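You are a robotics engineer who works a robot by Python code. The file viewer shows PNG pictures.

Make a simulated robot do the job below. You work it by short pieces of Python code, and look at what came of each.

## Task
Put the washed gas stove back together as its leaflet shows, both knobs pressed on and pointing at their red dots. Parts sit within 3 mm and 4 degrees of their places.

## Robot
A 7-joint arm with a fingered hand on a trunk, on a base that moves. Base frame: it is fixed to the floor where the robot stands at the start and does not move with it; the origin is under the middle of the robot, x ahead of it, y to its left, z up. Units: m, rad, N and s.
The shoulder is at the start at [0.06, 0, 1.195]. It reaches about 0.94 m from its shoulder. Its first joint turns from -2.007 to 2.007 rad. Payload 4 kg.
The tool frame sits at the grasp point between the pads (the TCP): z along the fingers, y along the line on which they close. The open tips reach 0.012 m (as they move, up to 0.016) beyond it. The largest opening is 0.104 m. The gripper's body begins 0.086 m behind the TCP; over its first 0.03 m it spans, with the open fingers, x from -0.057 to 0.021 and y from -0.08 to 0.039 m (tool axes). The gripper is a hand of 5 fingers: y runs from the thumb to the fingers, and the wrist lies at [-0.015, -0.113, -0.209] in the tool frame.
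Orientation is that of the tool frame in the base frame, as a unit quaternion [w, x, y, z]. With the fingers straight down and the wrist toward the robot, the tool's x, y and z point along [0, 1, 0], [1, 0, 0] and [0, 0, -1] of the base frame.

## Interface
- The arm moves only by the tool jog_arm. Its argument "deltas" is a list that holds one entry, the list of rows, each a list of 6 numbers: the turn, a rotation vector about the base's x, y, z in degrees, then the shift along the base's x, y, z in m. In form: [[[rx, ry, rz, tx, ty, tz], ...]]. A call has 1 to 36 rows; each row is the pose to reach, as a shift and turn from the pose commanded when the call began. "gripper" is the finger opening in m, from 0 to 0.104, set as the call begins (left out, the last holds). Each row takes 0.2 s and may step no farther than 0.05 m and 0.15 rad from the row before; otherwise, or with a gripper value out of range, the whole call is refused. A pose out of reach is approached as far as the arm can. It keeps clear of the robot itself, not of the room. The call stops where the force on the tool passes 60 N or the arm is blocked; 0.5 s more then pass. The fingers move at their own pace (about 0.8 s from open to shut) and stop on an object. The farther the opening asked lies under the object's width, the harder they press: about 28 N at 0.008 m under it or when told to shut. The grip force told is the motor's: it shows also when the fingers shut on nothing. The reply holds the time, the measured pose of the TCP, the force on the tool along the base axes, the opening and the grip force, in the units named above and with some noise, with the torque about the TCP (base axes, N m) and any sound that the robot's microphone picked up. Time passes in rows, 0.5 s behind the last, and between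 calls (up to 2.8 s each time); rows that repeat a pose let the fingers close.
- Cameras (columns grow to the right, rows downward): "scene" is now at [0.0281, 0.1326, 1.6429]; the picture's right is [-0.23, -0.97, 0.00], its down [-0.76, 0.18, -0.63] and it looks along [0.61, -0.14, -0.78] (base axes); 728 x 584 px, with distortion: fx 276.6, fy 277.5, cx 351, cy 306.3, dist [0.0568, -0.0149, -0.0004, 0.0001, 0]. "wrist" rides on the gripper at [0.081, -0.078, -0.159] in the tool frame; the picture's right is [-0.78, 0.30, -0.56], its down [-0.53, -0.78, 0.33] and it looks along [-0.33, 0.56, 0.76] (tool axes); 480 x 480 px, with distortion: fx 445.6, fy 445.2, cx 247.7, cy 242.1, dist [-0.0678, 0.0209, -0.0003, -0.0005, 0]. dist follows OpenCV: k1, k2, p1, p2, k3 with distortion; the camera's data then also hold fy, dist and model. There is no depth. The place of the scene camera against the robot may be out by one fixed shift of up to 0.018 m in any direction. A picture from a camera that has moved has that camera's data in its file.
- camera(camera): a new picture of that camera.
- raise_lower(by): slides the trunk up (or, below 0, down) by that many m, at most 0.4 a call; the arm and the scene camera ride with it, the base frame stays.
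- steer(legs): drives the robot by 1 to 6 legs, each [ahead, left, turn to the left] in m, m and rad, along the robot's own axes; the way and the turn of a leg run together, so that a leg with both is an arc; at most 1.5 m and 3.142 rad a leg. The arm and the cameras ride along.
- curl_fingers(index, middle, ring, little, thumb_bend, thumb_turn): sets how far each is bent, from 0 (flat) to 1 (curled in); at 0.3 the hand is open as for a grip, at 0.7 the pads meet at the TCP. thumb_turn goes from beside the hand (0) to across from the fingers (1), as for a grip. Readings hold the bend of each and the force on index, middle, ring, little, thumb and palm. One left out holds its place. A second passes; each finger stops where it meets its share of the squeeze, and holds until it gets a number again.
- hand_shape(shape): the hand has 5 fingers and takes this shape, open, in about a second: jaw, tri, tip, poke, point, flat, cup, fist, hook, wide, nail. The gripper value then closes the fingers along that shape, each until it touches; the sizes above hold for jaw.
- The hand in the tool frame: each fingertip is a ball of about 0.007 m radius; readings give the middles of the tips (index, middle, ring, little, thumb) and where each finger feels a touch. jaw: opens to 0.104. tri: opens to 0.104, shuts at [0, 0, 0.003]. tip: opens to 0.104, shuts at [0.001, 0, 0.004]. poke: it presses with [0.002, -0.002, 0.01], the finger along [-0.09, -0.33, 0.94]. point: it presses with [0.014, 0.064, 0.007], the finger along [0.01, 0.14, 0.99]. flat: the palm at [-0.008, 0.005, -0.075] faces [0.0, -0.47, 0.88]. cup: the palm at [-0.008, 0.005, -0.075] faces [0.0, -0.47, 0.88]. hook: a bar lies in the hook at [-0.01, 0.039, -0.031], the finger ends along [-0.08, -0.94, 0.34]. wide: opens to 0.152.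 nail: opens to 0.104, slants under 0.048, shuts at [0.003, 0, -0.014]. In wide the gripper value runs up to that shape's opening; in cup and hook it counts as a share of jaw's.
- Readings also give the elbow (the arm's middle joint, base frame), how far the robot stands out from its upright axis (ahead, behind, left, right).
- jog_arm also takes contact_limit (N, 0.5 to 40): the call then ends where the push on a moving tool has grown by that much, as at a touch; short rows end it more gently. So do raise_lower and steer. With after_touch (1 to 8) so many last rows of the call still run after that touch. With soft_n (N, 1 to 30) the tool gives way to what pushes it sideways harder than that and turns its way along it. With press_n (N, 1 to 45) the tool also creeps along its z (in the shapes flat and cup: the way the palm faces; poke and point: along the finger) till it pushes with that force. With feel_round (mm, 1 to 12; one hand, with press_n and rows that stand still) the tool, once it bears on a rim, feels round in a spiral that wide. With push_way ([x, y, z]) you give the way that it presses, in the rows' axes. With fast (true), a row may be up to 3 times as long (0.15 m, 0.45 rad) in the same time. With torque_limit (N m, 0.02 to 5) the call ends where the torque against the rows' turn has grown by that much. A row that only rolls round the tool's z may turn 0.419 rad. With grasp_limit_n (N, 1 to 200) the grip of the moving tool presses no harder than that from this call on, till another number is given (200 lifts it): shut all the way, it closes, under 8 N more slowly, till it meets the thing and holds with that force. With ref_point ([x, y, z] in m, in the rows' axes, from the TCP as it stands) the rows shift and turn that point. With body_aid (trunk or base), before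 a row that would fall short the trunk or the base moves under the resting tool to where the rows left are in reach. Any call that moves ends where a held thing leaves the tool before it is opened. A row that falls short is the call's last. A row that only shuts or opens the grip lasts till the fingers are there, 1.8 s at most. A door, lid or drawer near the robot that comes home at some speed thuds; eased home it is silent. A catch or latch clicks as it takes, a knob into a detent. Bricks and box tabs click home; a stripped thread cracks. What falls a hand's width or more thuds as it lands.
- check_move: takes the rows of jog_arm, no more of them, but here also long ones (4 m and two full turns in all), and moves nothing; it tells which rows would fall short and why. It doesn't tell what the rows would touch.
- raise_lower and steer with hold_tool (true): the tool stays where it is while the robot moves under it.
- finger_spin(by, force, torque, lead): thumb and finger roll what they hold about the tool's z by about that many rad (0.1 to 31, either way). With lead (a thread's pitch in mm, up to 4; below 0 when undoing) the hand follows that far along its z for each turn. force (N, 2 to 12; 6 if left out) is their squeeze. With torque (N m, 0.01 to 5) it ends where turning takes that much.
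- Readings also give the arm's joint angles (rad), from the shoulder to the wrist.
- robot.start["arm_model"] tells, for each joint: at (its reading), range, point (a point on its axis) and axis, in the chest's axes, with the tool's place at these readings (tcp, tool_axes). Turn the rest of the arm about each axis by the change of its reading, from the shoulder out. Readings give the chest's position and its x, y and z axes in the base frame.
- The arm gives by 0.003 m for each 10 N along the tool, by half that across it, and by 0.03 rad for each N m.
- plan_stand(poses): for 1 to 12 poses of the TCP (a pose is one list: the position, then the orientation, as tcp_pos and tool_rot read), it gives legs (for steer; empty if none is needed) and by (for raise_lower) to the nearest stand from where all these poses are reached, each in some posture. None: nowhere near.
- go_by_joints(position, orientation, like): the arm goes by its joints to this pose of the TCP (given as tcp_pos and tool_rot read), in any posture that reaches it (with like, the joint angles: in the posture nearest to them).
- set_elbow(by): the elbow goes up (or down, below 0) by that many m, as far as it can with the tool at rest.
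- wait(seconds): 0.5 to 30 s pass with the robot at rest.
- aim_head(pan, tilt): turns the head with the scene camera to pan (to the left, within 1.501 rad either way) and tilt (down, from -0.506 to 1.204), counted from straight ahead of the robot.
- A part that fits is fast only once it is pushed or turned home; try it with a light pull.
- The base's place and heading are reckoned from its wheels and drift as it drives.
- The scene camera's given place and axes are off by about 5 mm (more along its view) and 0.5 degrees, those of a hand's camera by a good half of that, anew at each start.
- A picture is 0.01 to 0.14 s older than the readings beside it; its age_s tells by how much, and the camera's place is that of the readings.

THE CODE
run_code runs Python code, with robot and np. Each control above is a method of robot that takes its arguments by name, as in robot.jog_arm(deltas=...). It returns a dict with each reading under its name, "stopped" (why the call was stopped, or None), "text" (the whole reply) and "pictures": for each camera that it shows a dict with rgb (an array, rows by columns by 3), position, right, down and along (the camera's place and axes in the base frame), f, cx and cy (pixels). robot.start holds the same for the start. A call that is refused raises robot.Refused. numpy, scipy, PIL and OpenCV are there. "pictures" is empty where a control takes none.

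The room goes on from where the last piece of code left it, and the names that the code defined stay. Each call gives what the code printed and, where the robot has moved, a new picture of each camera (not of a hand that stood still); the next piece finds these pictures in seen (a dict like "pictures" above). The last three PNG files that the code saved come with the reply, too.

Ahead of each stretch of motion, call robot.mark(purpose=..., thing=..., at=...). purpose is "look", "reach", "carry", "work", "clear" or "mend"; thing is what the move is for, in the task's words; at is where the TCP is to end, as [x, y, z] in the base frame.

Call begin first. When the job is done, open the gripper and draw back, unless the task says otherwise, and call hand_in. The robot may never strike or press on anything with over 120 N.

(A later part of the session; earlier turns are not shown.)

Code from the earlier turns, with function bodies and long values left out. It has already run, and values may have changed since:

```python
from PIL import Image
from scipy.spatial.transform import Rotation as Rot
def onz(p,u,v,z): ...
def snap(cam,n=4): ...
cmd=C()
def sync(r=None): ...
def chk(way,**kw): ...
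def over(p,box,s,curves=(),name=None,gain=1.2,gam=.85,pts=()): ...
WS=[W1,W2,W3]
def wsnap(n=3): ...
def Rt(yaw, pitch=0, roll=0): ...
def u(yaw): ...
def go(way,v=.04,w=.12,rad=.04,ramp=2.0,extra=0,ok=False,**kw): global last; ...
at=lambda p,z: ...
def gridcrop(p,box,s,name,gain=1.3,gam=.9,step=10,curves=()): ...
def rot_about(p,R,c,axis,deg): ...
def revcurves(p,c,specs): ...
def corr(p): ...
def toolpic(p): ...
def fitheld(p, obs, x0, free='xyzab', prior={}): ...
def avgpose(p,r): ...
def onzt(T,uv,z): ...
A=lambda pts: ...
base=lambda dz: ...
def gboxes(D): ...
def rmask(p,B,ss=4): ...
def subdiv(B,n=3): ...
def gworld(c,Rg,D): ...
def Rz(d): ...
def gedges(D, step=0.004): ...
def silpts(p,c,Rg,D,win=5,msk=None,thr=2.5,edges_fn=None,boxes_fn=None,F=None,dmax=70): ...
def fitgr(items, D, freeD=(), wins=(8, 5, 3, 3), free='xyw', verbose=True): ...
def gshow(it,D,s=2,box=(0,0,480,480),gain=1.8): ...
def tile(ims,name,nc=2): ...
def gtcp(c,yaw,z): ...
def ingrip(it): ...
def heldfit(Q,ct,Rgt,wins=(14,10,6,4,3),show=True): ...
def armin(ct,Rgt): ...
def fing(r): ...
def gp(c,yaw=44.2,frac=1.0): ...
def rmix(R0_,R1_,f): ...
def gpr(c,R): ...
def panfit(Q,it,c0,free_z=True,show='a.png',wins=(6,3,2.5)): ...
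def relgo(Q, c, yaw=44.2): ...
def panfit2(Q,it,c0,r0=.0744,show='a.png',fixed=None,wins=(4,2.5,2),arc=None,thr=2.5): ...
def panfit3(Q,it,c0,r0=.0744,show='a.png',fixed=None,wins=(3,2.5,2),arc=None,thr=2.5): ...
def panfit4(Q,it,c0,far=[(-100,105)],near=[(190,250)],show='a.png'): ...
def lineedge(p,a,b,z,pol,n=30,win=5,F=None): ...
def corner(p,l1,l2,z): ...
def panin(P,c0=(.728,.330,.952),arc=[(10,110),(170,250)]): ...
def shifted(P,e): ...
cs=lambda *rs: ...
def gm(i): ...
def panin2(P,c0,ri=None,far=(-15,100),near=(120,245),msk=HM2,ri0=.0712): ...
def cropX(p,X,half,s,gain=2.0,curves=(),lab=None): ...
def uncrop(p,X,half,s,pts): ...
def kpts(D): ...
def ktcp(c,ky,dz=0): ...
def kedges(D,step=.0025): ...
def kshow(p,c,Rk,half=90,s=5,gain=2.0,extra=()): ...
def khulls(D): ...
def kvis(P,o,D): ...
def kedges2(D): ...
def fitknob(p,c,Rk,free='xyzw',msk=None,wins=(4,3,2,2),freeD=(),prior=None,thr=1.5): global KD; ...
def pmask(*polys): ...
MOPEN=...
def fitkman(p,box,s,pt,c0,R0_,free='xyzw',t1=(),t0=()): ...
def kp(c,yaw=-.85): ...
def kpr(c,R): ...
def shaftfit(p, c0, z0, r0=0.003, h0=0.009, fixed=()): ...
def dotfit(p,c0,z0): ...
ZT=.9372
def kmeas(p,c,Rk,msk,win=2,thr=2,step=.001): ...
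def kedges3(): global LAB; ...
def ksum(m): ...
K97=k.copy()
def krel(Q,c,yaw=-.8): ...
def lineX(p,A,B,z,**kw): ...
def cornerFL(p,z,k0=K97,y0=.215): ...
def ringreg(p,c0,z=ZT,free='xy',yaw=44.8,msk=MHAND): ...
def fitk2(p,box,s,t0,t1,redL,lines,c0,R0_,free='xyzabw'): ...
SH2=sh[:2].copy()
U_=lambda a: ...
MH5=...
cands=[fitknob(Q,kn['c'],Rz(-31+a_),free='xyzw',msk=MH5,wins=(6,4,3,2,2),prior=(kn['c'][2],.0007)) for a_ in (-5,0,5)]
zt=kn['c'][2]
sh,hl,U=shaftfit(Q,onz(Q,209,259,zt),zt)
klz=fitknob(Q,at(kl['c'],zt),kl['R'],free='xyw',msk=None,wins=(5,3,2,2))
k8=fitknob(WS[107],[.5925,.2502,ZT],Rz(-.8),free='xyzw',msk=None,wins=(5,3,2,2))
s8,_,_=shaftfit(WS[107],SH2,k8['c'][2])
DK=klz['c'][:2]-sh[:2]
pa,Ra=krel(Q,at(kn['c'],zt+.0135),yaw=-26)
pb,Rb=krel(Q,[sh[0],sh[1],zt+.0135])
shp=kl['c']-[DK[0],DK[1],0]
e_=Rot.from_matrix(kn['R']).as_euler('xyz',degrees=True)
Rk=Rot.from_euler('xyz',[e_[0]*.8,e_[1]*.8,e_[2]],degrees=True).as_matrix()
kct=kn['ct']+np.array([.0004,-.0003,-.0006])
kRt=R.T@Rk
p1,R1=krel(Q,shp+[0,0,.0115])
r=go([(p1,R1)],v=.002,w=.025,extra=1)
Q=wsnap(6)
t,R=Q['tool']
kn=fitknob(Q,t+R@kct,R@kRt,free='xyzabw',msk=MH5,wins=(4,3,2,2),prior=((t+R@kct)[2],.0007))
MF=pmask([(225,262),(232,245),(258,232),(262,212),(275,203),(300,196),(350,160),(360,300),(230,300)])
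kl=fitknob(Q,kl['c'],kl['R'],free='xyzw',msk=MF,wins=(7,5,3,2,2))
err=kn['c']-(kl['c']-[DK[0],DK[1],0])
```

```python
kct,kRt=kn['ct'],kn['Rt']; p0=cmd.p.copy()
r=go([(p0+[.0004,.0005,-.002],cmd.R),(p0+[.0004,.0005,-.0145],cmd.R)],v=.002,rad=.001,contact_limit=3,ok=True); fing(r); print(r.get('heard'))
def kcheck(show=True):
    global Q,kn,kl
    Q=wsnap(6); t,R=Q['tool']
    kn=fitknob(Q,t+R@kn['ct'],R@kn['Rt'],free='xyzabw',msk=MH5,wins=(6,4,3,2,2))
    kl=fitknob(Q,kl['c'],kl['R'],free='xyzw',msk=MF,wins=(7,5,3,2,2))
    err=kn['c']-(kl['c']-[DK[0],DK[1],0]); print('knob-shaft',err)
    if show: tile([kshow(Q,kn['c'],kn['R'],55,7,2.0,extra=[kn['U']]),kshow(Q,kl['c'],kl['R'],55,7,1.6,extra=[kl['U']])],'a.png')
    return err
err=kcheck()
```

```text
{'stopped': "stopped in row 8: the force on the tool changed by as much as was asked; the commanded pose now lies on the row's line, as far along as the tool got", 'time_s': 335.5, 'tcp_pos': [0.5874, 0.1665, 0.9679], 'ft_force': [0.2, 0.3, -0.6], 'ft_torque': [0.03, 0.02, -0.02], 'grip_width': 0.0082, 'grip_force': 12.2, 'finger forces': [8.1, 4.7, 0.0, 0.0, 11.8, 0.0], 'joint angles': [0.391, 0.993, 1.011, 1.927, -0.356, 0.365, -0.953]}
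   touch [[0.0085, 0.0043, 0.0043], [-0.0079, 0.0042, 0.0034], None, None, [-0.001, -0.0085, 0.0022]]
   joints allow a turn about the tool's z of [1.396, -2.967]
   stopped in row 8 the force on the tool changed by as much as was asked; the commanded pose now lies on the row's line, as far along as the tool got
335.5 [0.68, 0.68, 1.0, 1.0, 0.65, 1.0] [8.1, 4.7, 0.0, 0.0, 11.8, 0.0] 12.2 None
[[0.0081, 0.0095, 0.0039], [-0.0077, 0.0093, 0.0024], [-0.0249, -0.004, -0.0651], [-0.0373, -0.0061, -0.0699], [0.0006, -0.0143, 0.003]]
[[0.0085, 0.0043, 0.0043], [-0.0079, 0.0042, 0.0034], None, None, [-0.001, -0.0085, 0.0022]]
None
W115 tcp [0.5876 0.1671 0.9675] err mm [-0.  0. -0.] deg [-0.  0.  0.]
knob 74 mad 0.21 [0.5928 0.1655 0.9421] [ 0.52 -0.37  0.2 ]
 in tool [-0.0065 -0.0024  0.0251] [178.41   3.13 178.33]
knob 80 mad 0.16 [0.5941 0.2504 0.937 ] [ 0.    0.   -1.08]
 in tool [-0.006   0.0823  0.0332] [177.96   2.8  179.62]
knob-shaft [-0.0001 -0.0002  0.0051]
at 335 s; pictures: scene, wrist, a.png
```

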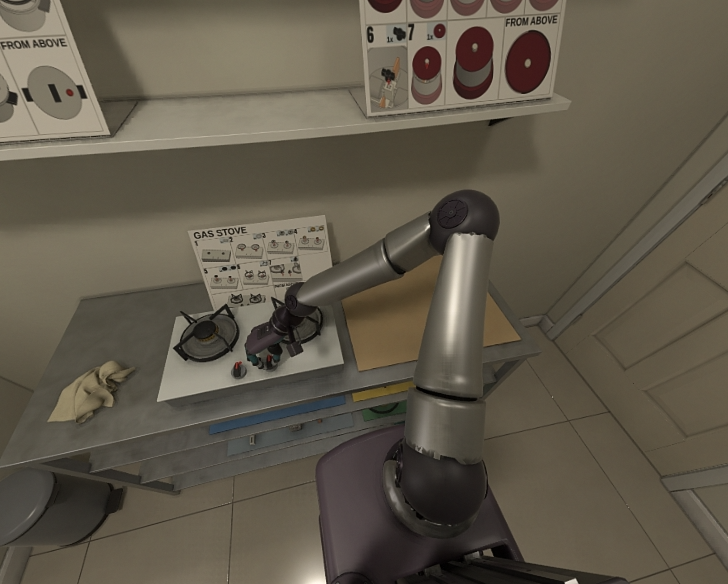

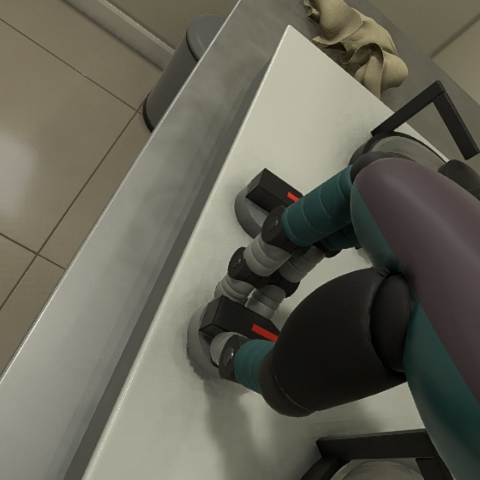

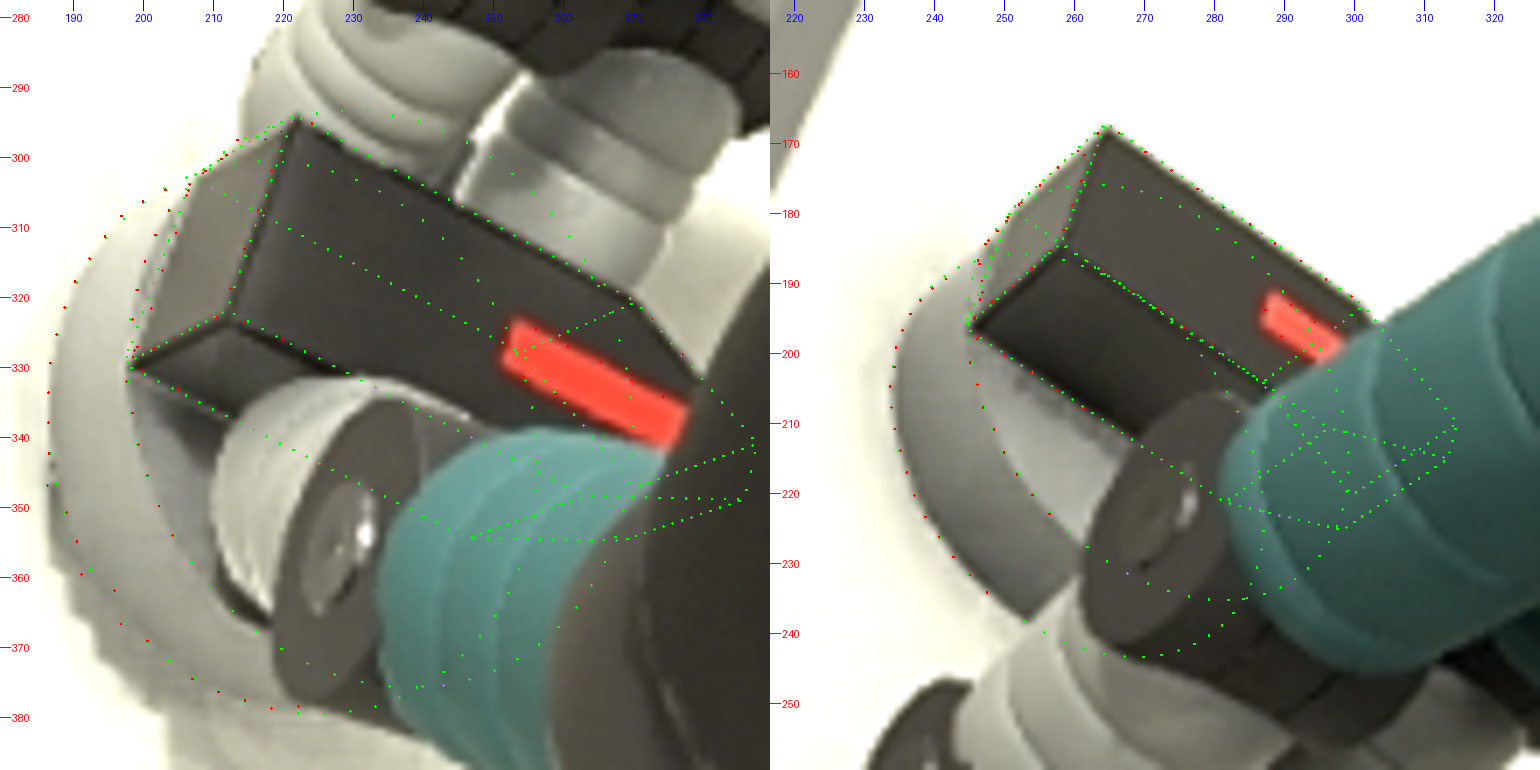

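```python
r=robot.jog_arm(deltas=[[[0]*6]*9],press_n=20,push_way=[0,0,-1],grasp_limit_n=16); last=r; print(r['text']); sync()
err=kcheck()
```

```text
time_s: 337.4
tcp_pos: [0.5888, 0.1675, 0.9608]
tool_rot: [-0.023, 0.012, 1.0, 0.017]
ft_force: [-1.2, 0.0, 20.4]
mean force: [-0.26, -0.27, 14.83]
ft_torque: [-0.21, 0.07, 0.02]
grip_width: 0.0072
grip_force: 15.5
shape: tri
bend: [0.68, 0.67, 1.0, 1.0, 0.65, 1.0]
finger forces: [9.3, 10.0, 0.1, 0.1, 28.3, 0.0]
fingertips: [[0.0092, 0.0093, 0.0038], [-0.0095, 0.0106, 0.0043], [-0.0249, -0.004, -0.0651], [-0.0373, -0.0061, -0.0699], [-0.0023, -0.014, 0.0029]]
touch: [[0.0082, 0.0051, 0.0053], [-0.0105, 0.0075, 0.0043], -, -, [0.0007, -0.0128, 0.0071]]
joint angles: [0.377, 1.005, 0.993, 1.922, -0.363, 0.354, -0.955]
elbow: [0.5141, -0.2157, 1.3801]
joints allow a turn about the tool's z of: [1.396, -2.967]
trunk travel left (down, up): [-0.773, 0.217]
robot x, y, heading: [0.1786, -0.107, 0.003]
stands out: [0.489, 0.276, 0.32, 0.276]
chest position: [0.1793, -0.1063, 1.1933]
chest axes: [[1.0, 0.006, -0.0004], [-0.006, 1.0, 0.0], [0.0004, 0.0, 1.0]]
head pan, tilt: [-0.229, 0.894]
heard: snap
W116 tcp [0.5863 0.1668 0.96  ] err mm [ 0.  0. -0.] deg [ 0. -0.  0.]
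knob 72 mad 0.18 [0.592  0.1659 0.9354] [ 0.35 -0.21  5.51]
 in tool [-0.0069 -0.0016  0.0243] [178.08   2.6  173.13]
knob 79 mad 0.15 [0.593  0.2502 0.9361] [ 0.    0.   -0.94]
 in tool [-0.006   0.0827  0.0265] [178.02   2.63 179.59]
knob-shaft [ 0.0002  0.0004 -0.0007]
at 337 s; pictures: scene, wrist, a.png
```

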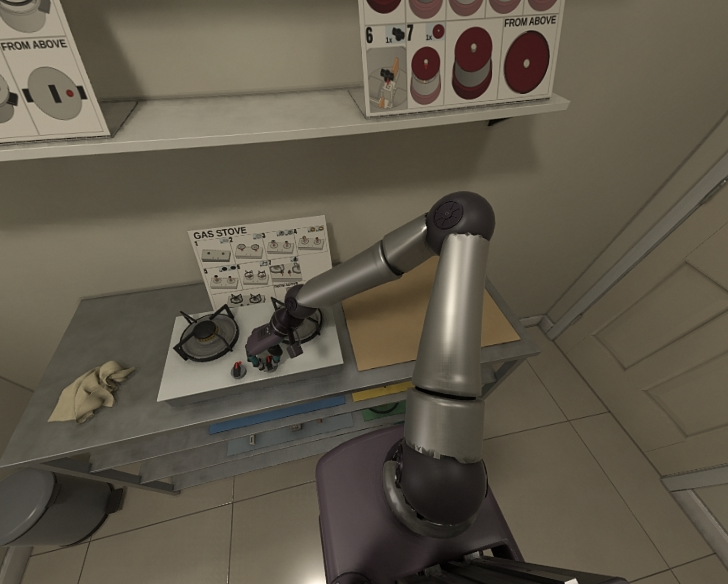

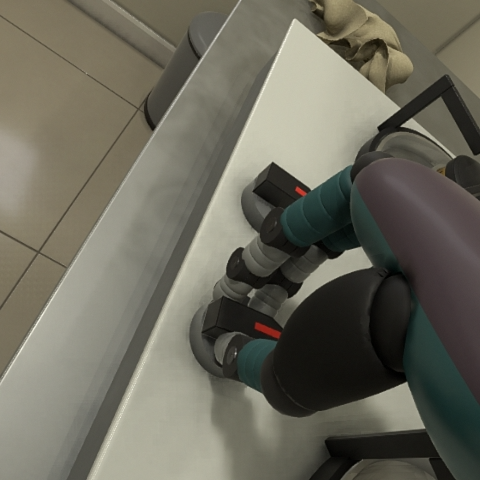

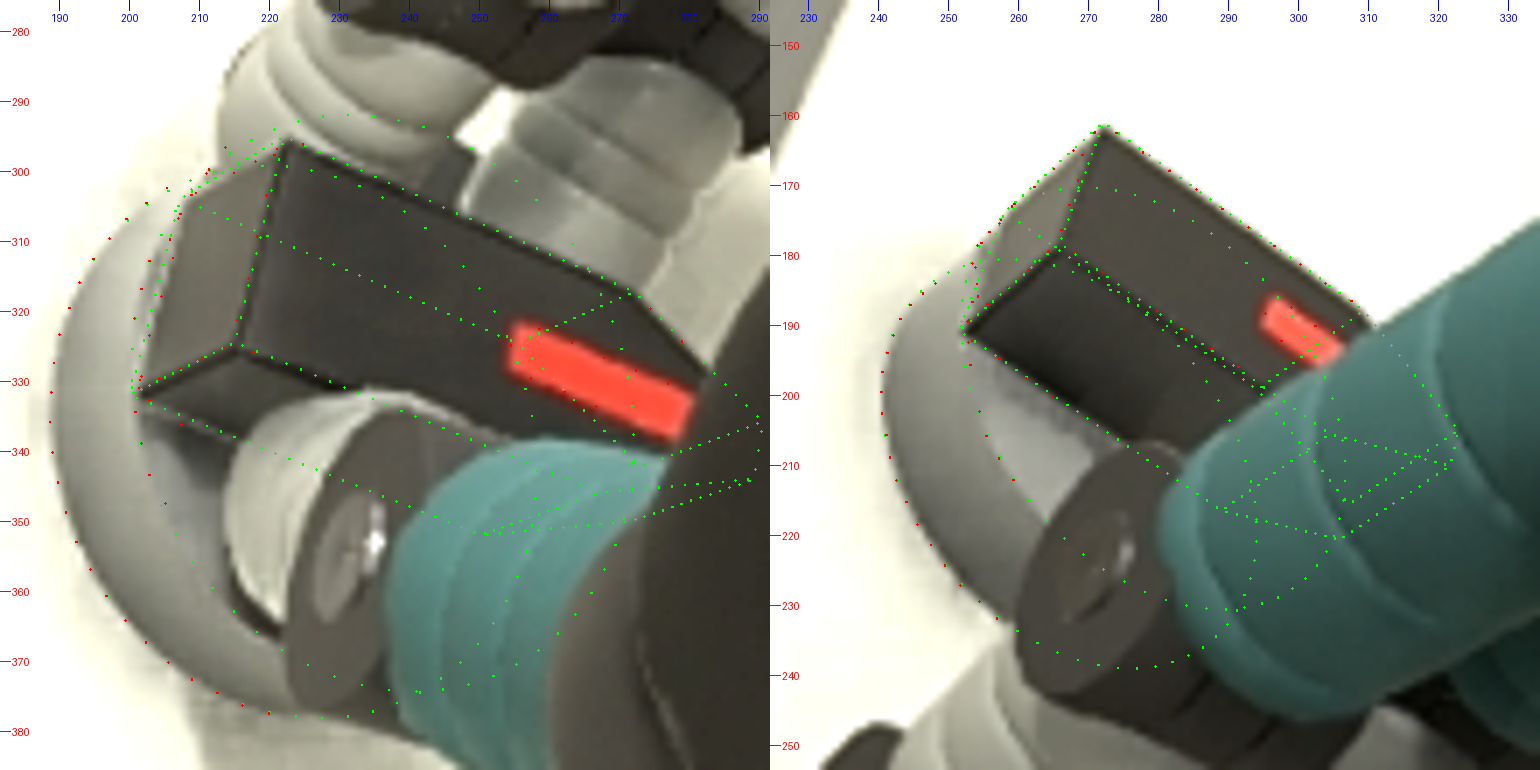

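```python
r=go([(cmd.p+[0,0,.0068],cmd.R)],v=.002,ramp=1,extra=3,ok=True); fing(r)
err=kcheck()
```

```text
{'stopped': None, 'time_s': 339.1, 'tcp_pos': [0.5885, 0.1677, 0.9611], 'ft_force': [0.7, 0.3, 2.4], 'ft_torque': [0.01, 0.01, 0.02], 'grip_width': 0.0069, 'grip_force': 15.6, 'finger forces': [7.9, 8.0, 0.1, 0.1, 17.1, 0.0], 'joint angles': [0.382, 1.004, 0.998, 1.927, -0.361, 0.353, -0.955]}
   mean force [0.21, 0.37, 2.3]
   touch [[0.0077, 0.0043, 0.0032], [-0.01, 0.0074, 0.0041], None, None, [-0.0013, -0.0104, 0.0038]]
   joints allow a turn about the tool's z of [1.396, -2.967]
339.1 [0.68, 0.67, 1.0, 1.0, 0.65, 1.0] [7.9, 8.0, 0.1, 0.1, 17.1, 0.0] 15.6 [0.21, 0.37, 2.3]
[[0.0092, 0.0093, 0.0038], [-0.0103, 0.0112, 0.0037], [-0.0249, -0.004, -0.0651], [-0.0373, -0.0061, -0.0699], [-0.0023, -0.014, 0.0029]]
[[0.0077, 0.0043, 0.0032], [-0.01, 0.0074, 0.0041], None, None, [-0.0013, -0.0104, 0.0038]]
W117 tcp [0.586  0.1671 0.9604] err mm [-0.2  0.3 -6.4] deg [ 0.07  0.09 -0.01]
knob 73 mad 0.17 [0.592  0.1658 0.9356] [-0.57 -0.57  5.35]
 in tool [-0.0072 -0.002   0.0244] [177.09   3.05 173.26]
knob 77 mad 0.17 [0.5931 0.2504 0.936 ] [ 0.    0.   -0.87]
 in tool [-0.0064  0.0826  0.0271] [177.95   2.71 179.51]
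knob-shaft [ 0.0002  0.0001 -0.0003]
at 339 s; pictures: scene, wrist, a.png
```

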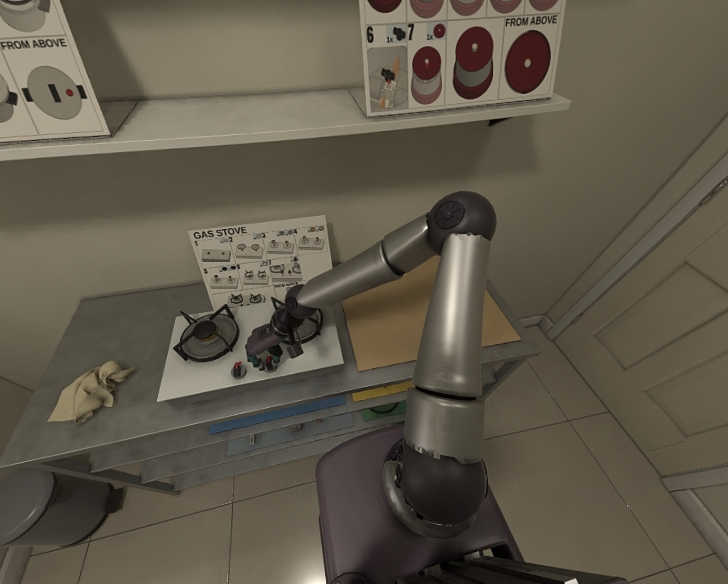

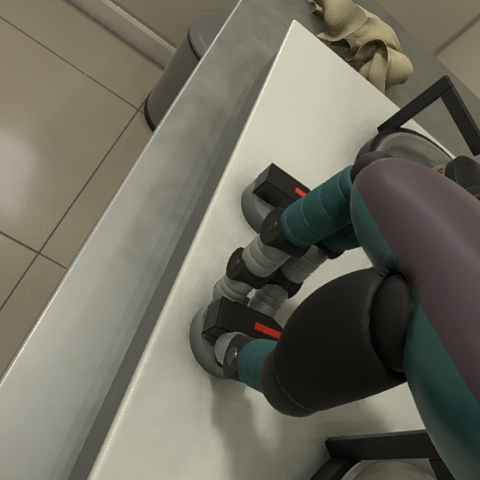

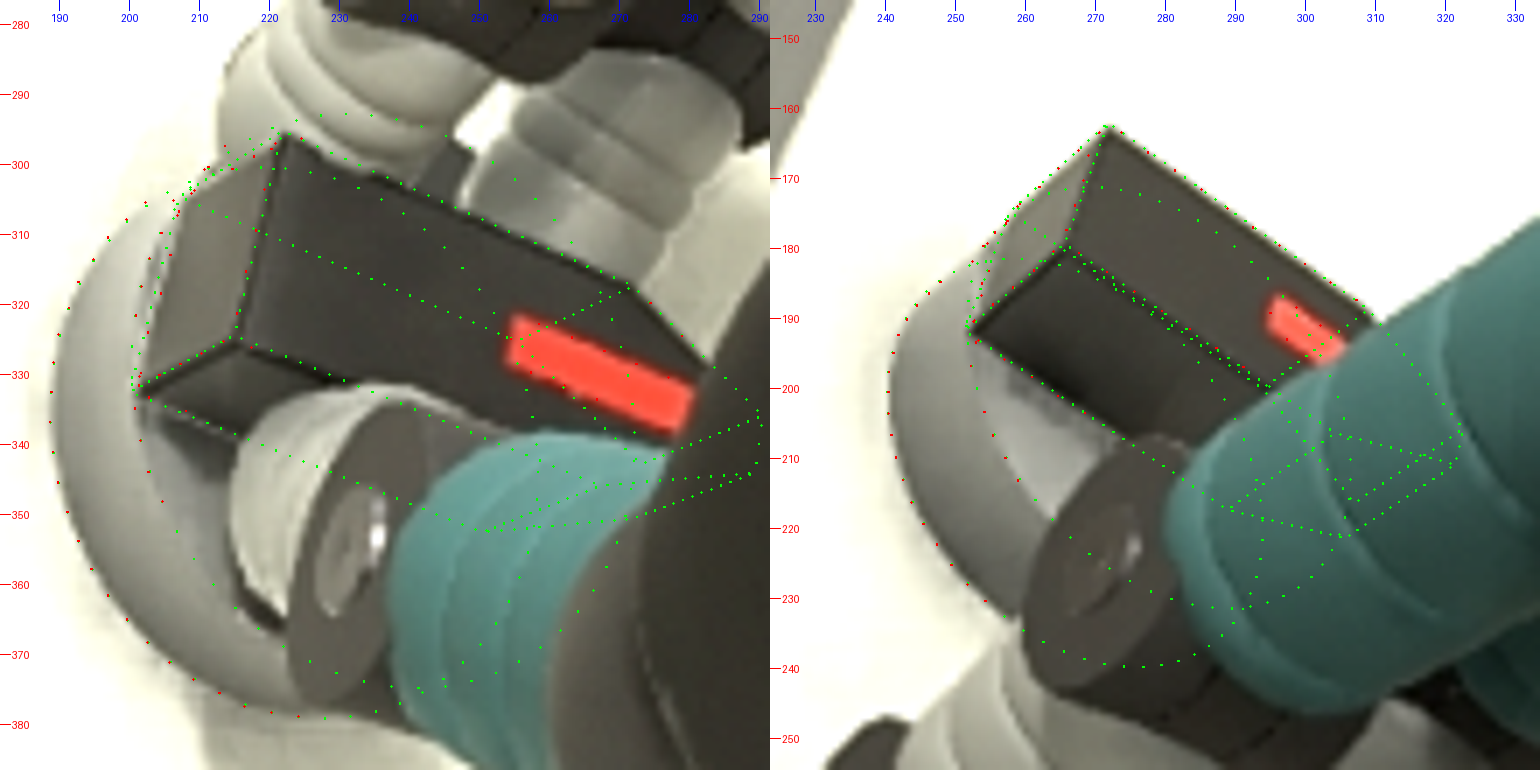

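```python
t,R=Q['tool']; ax=cmd.p+R@kn['ct']
pe,Re=rot_about(cmd.p,cmd.R,ax,[0,0,1],-6.3)
r=go([(pe+[0,0,.0022],Re)],v=.001,w=.025,ramp=1,extra=3,torque_limit=.2,ok=True); fing(r)
err=kcheck()
```

```text
{'stopped': None, 'time_s': 341.0, 'tcp_pos': [0.5889, 0.1679, 0.9612], 'ft_force': [-2.4, 0.8, -0.4], 'ft_torque': [0.01, 0.02, 0.08], 'grip_width': 0.0066, 'grip_force': 16.4, 'finger forces': [7.4, 9.5, 0.0, 0.0, 16.2, 0.1], 'joint angles': [0.36, 0.951, 0.955, 1.97, -0.332, 0.251, -0.874]}
   mean force [-1.59, 0.81, -0.78]
   touch [[0.0077, 0.005, 0.0034], [-0.0094, 0.0078, 0.0044], None, None, [-0.0007, -0.0088, 0.0035]]
   joints allow a turn about the tool's z of [1.222, -2.967]
341.0 [0.68, 0.66, 1.0, 1.0, 0.65, 1.0] [7.4, 9.5, 0.0, 0.0, 16.2, 0.1] 16.4 [-1.59, 0.81, -0.78]
[[0.0089, 0.0078, 0.0044], [-0.0083, 0.0119, 0.0042], [-0.0249, -0.004, -0.0651], [-0.0373, -0.0061, -0.0699], [-0.0022, -0.0125, 0.0027]]
[[0.0077, 0.005, 0.0034], [-0.0094, 0.0078, 0.0044], None, None, [-0.0007, -0.0088, 0.0035]]
W118 tcp [0.5866 0.1664 0.9614] err mm [ 0.1 -1.1 -7.6] deg [0.   0.05 0.02]
knob 72 mad 0.23 [0.5926 0.1652 0.9356] [-1.06 -0.16  4.18]
 in tool [-0.0073 -0.0013  0.0255] [176.48   2.39 168.19]
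knob 107 mad 0.22 [0.5931 0.2492 0.9371] [ 0.    0.   -0.67]
 in tool [0.0032 0.0821 0.0273] [177.73   2.43 173.05]
knob-shaft [ 0.0006  0.0007 -0.0015]
at 341 s; pictures: scene, wrist, a.png
```

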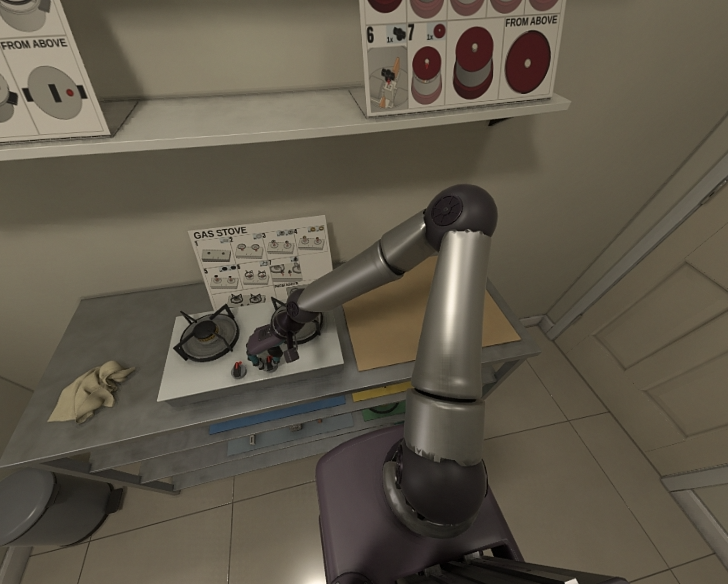

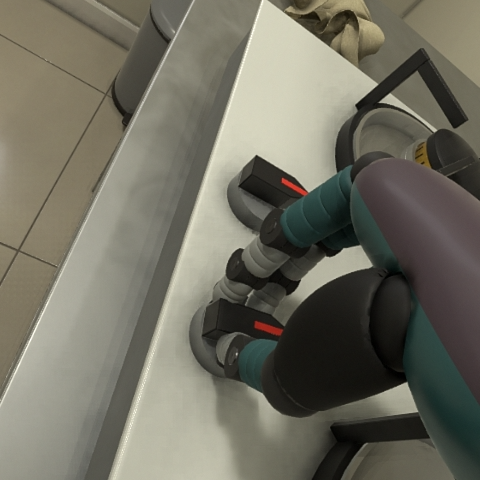

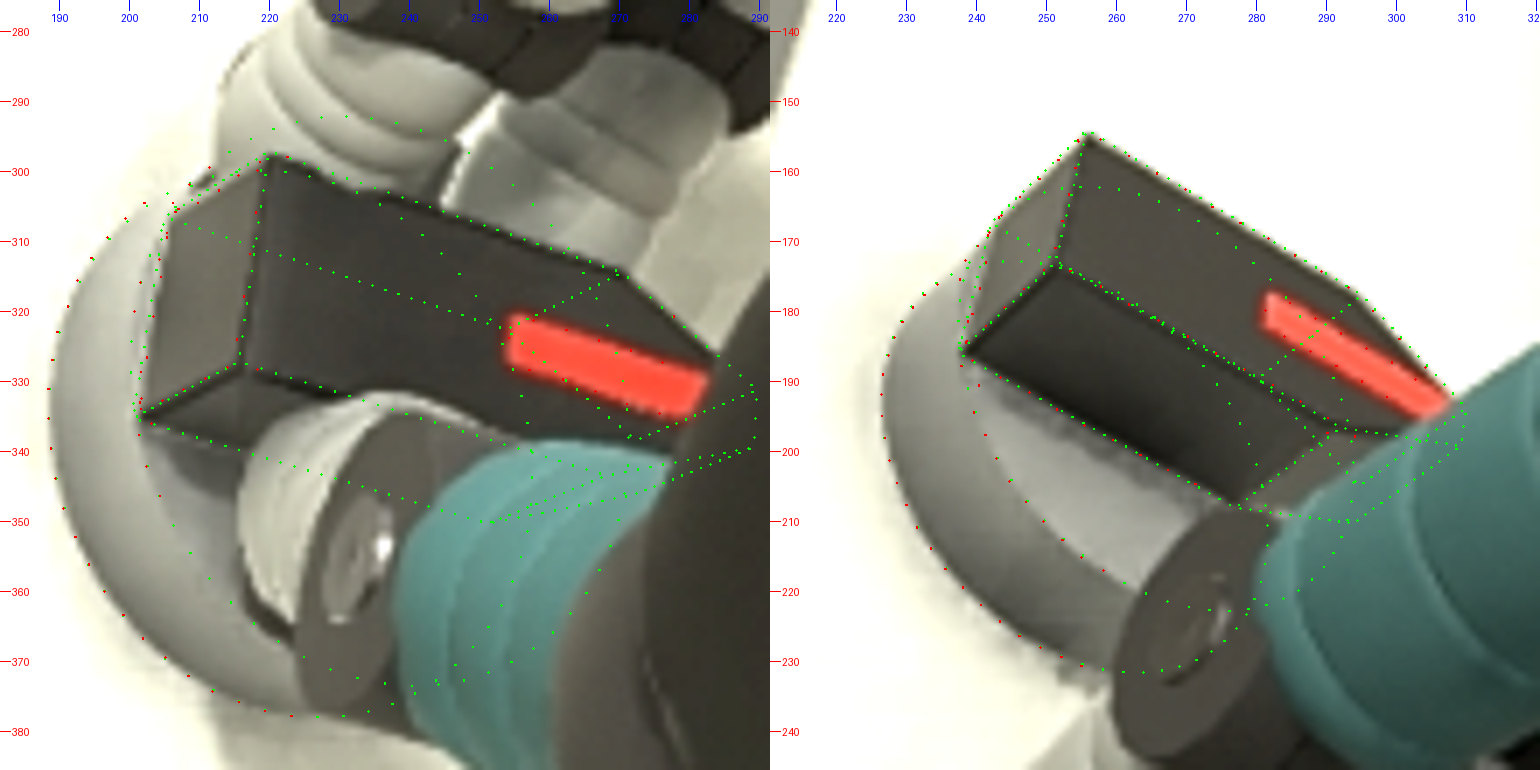

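```python
t,R=Q['tool']; ax=cmd.p+R@kn['ct']
pe,Re=rot_about(cmd.p,cmd.R,ax,[0,0,1],-5.0)
r=go([(pe+[-.0003,0,.0012],Re)],v=.001,w=.025,ramp=1,extra=3,torque_limit=.2,ok=True); fing(r)
err=kcheck()
```

```text
{'stopped': None, 'time_s': 342.9, 'tcp_pos': [0.5878, 0.1664, 0.961], 'ft_force': [-1.1, 0.8, -5.3], 'ft_torque': [0.03, -0.01, 0.09], 'grip_width': 0.0066, 'grip_force': 16.3, 'finger forces': [7.5, 8.4, 0.0, 0.1, 15.7, 0.1], 'joint angles': [0.333, 0.908, 0.915, 2.0, -0.3, 0.18, -0.812]}
   mean force [-0.34, 0.36, -3.53]
   touch [[0.0078, 0.0045, 0.0037], [-0.0087, 0.0071, 0.0044], None, None, [-0.0013, -0.0077, 0.0033]]
   joints allow a turn about the tool's z of [1.222, -3.142]
342.9 [0.68, 0.66, 1.0, 1.0, 0.65, 1.0] [7.5, 8.4, 0.0, 0.1, 15.7, 0.1] 16.3 [-0.34, 0.36, -3.53]
[[0.0089, 0.0078, 0.0044], [-0.0083, 0.0119, 0.0042], [-0.0249, -0.004, -0.0651], [-0.0373, -0.0061, -0.0699], [-0.0023, -0.0137, 0.0031]]
[[0.0078, 0.0045, 0.0037], [-0.0087, 0.0071, 0.0044], None, None, [-0.0013, -0.0077, 0.0033]]
W119 tcp [0.5859 0.1665 0.9626] err mm [-0.4 -1.4 -7.5] deg [-0.06  0.24  0.29]
knob 77 mad 0.25 [0.5916 0.1648 0.9362] [-1.37 -0.14 -1.22]
 in tool [-0.0072 -0.0013  0.026 ] [176.27   2.59 168.84]
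knob 132 mad 0.26 [0.5921 0.2491 0.9377] [ 0.    0.   -0.64]
 in tool [0.0102 0.0811 0.0281] [177.61   2.42 168.27]
knob-shaft [ 0.0007  0.0004 -0.0015]
at 343 s; pictures: scene, wrist, a.png
```

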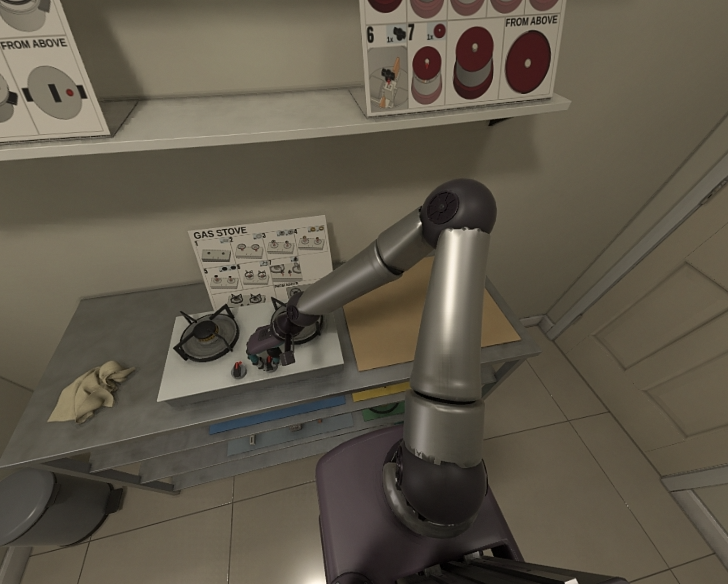

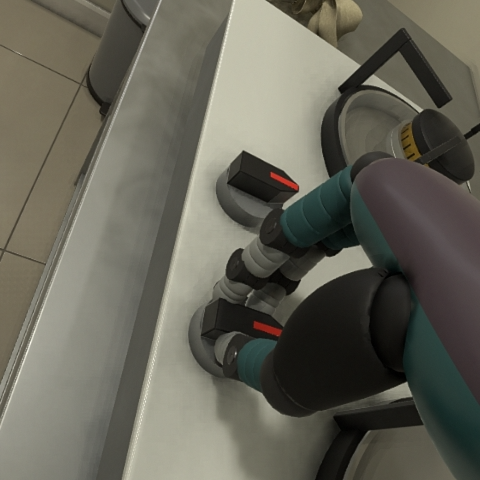

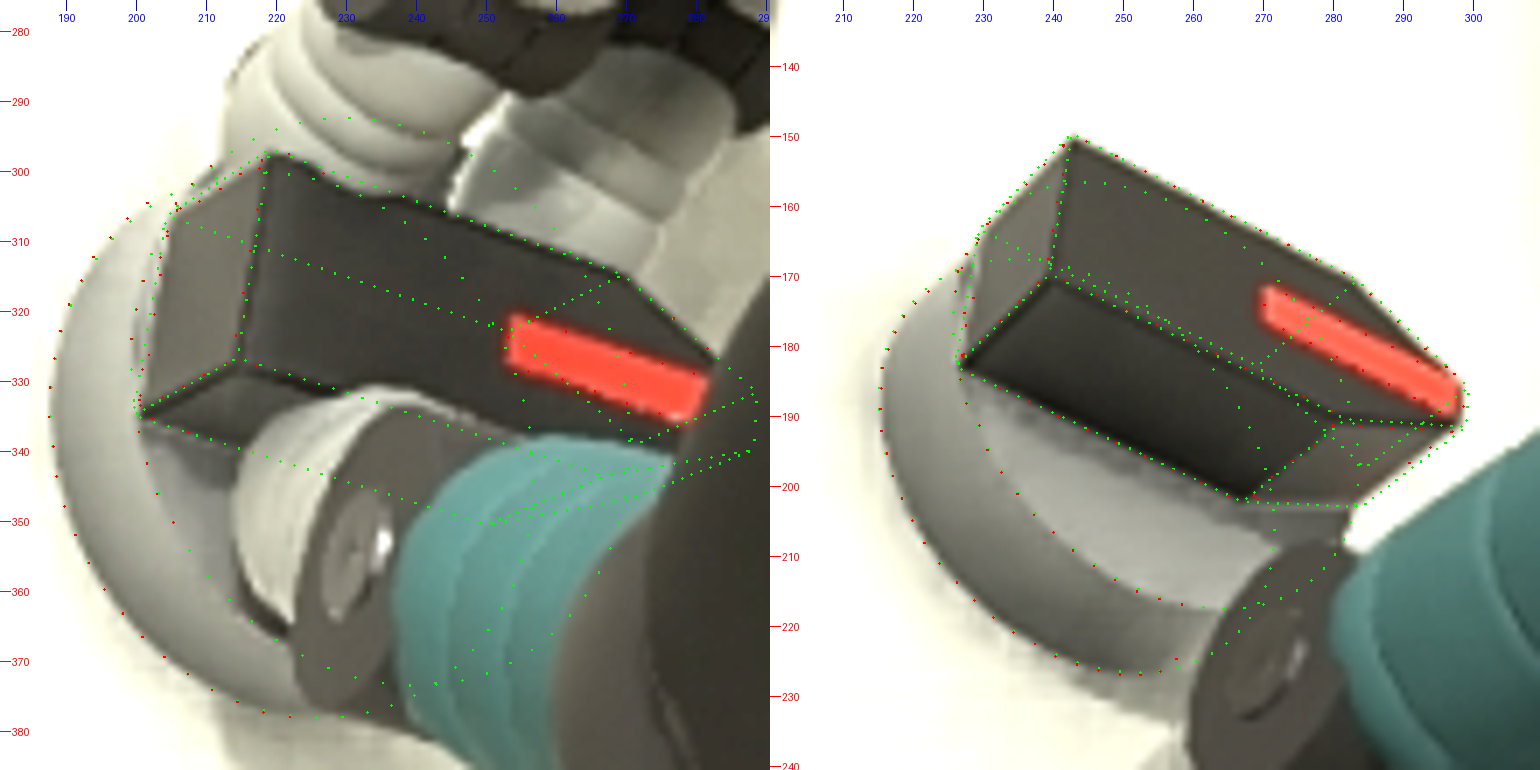

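```python
robot.mark(purpose="clear",thing="second knob",at=[float(x) for x in Q['tool'][0]])
r=robot.jog_arm(deltas=[[[0]*6]],gripper=0.04); fing(r); sync()
Q=wsnap(6)
kn=fitknob(Q,kn['c'],Rz(-1),free='xyzw',msk=MOPEN,wins=(6,4,3,2,2))
kl=fitknob(Q,kl['c'],kl['R'],free='xyzw',msk=MF,wins=(7,5,3,2,2))
ex=u(-.85)[:2]; ey=u(89.15)[:2]; lineX(Q,K97-ey*.3,K97-ey*.04,ZT,n=50)
print(kn['c']-(kl['c']-[DK[0],DK[1],0]))
tile([kshow(Q,kn['c'],kn['R'],55,7,2.0,extra=[kn['U']]),kshow(Q,kl['c'],kl['R'],55,7,1.6,extra=[kl['U']])],'a.png')
```

```text
344.3 [0.55, 0.55, 0.95, 0.97, 0.53, 1.0] [0.1, 0.0, 0.1, 0.0, 0.1, 0.0] 0.1 [-0.3, 0.29, -1.17]
[[0.0087, 0.0264, 0.0044], [-0.0081, 0.0265, 0.005], [-0.0246, -0.0074, -0.0563], [-0.0354, -0.0096, -0.0629], [0.0002, -0.0289, 0.0035]]
None
W120 tcp [0.5866 0.1674 0.9634] err mm [ 0.  0. -0.] deg [ 0. -0.  0.]
knob 133 mad 0.31 [0.5916 0.1656 0.9367] [ 0.    0.   -1.51]
 in tool [-0.0067 -0.0016  0.0263] [177.49   2.41 169.05]
knob 128 mad 0.27 [0.5926 0.2498 0.9375] [ 0.    0.   -0.43]
 in tool [0.0104 0.0808 0.0293] [177.45   2.36 167.97]
line [0.5586 0.2539] angle 88.9 rms mm 0.21
[ 0.0002  0.0005 -0.0008]
at 344 s; pictures: scene, wrist, a.png
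```

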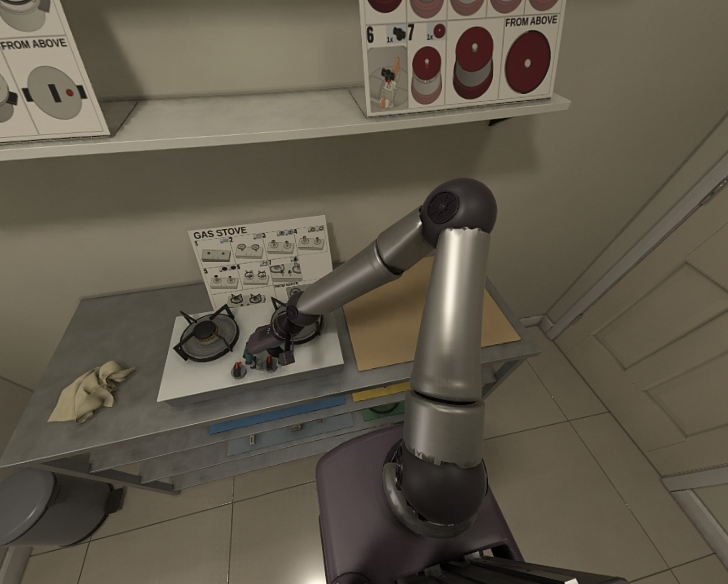

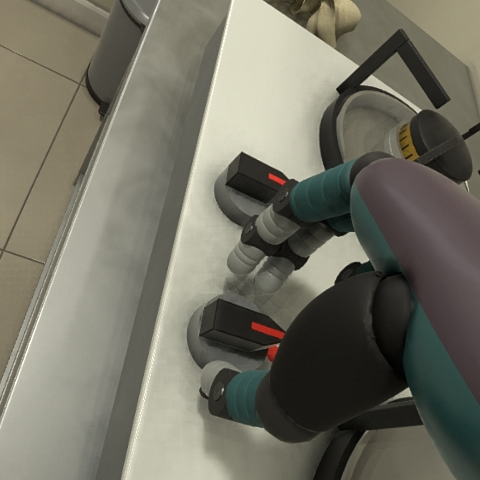

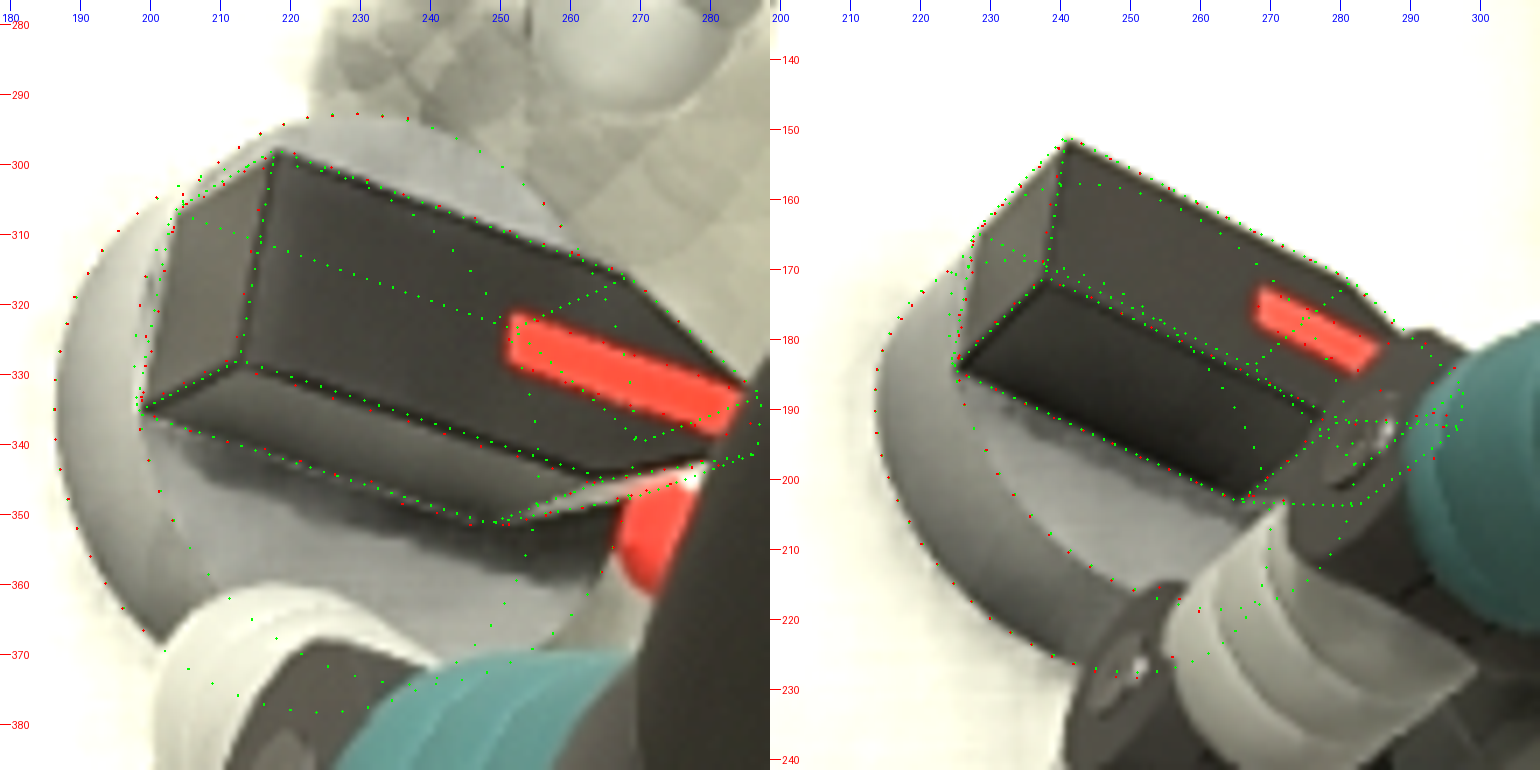

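```python
endp=np.array([.58,-.02,1.14])
w=[(at(cmd.p,1.04),cmd.R),(endp,Rt(62))]
chk(w)
robot.mark(purpose="clear",thing="stove",at=[float(x) for x in endp])
r=go(w,v=.035,rad=.04,gripper=.05); fing(r)
Q=wsnap(6); S=snap('scene',6)
Image.fromarray(np.clip((Q['rgb']/255*1.4),0,1).__pow__(.9).__mul__(255).astype(np.uint8)).resize((1200,1200),Image.BICUBIC).save('a.png')
over(S,(140,205,380,425),5,[],'b.png',1.3,.9)
```

```text
10 every row is in reach
fingertips at the last pose, as now bent (base frame): [[0.586, 0.008, 1.135], [0.601, 0.0, 1.135], [0.6, -0.038, 1.195], [0.609, -0.045, 1.202], [0.568, -0.045, 1.136]]
{'stopped': None, 'time_s': 347.6, 'tcp_pos': [0.5809, -0.0218, 1.1393], 'ft_force': [0.0, 0.0, 0.3], 'ft_torque': [0.01, -0.01, -0.05], 'grip_width': 0.0488, 'grip_force': 0.1, 'finger forces': [0.0, 0.0, 0.1, 0.1, 0.1, 0.1], 'joint angles': [1.44, 0.569, 1.67, 2.129, -0.087, 0.656, -0.894]}
   joints allow a turn about the tool's z of [0.524, -2.967]
347.6 [0.51, 0.51, 0.95, 0.96, 0.53, 1.0] [0.0, 0.0, 0.1, 0.1, 0.1, 0.1] 0.1 None
[[0.0086, 0.0324, 0.004], [-0.008, 0.0323, 0.0042], [-0.0252, -0.0064, -0.0547], [-0.0357, -0.0076, -0.0619], [-0.0001, -0.033, 0.0026]]
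None
W121 tcp [ 0.5811 -0.0204  1.1391] err mm [ 1.1 -0.4 -0.9] deg [ 0.06 -0.14 -0.04]
at 348 s; pictures: scene, wrist, a.png, b.png
```

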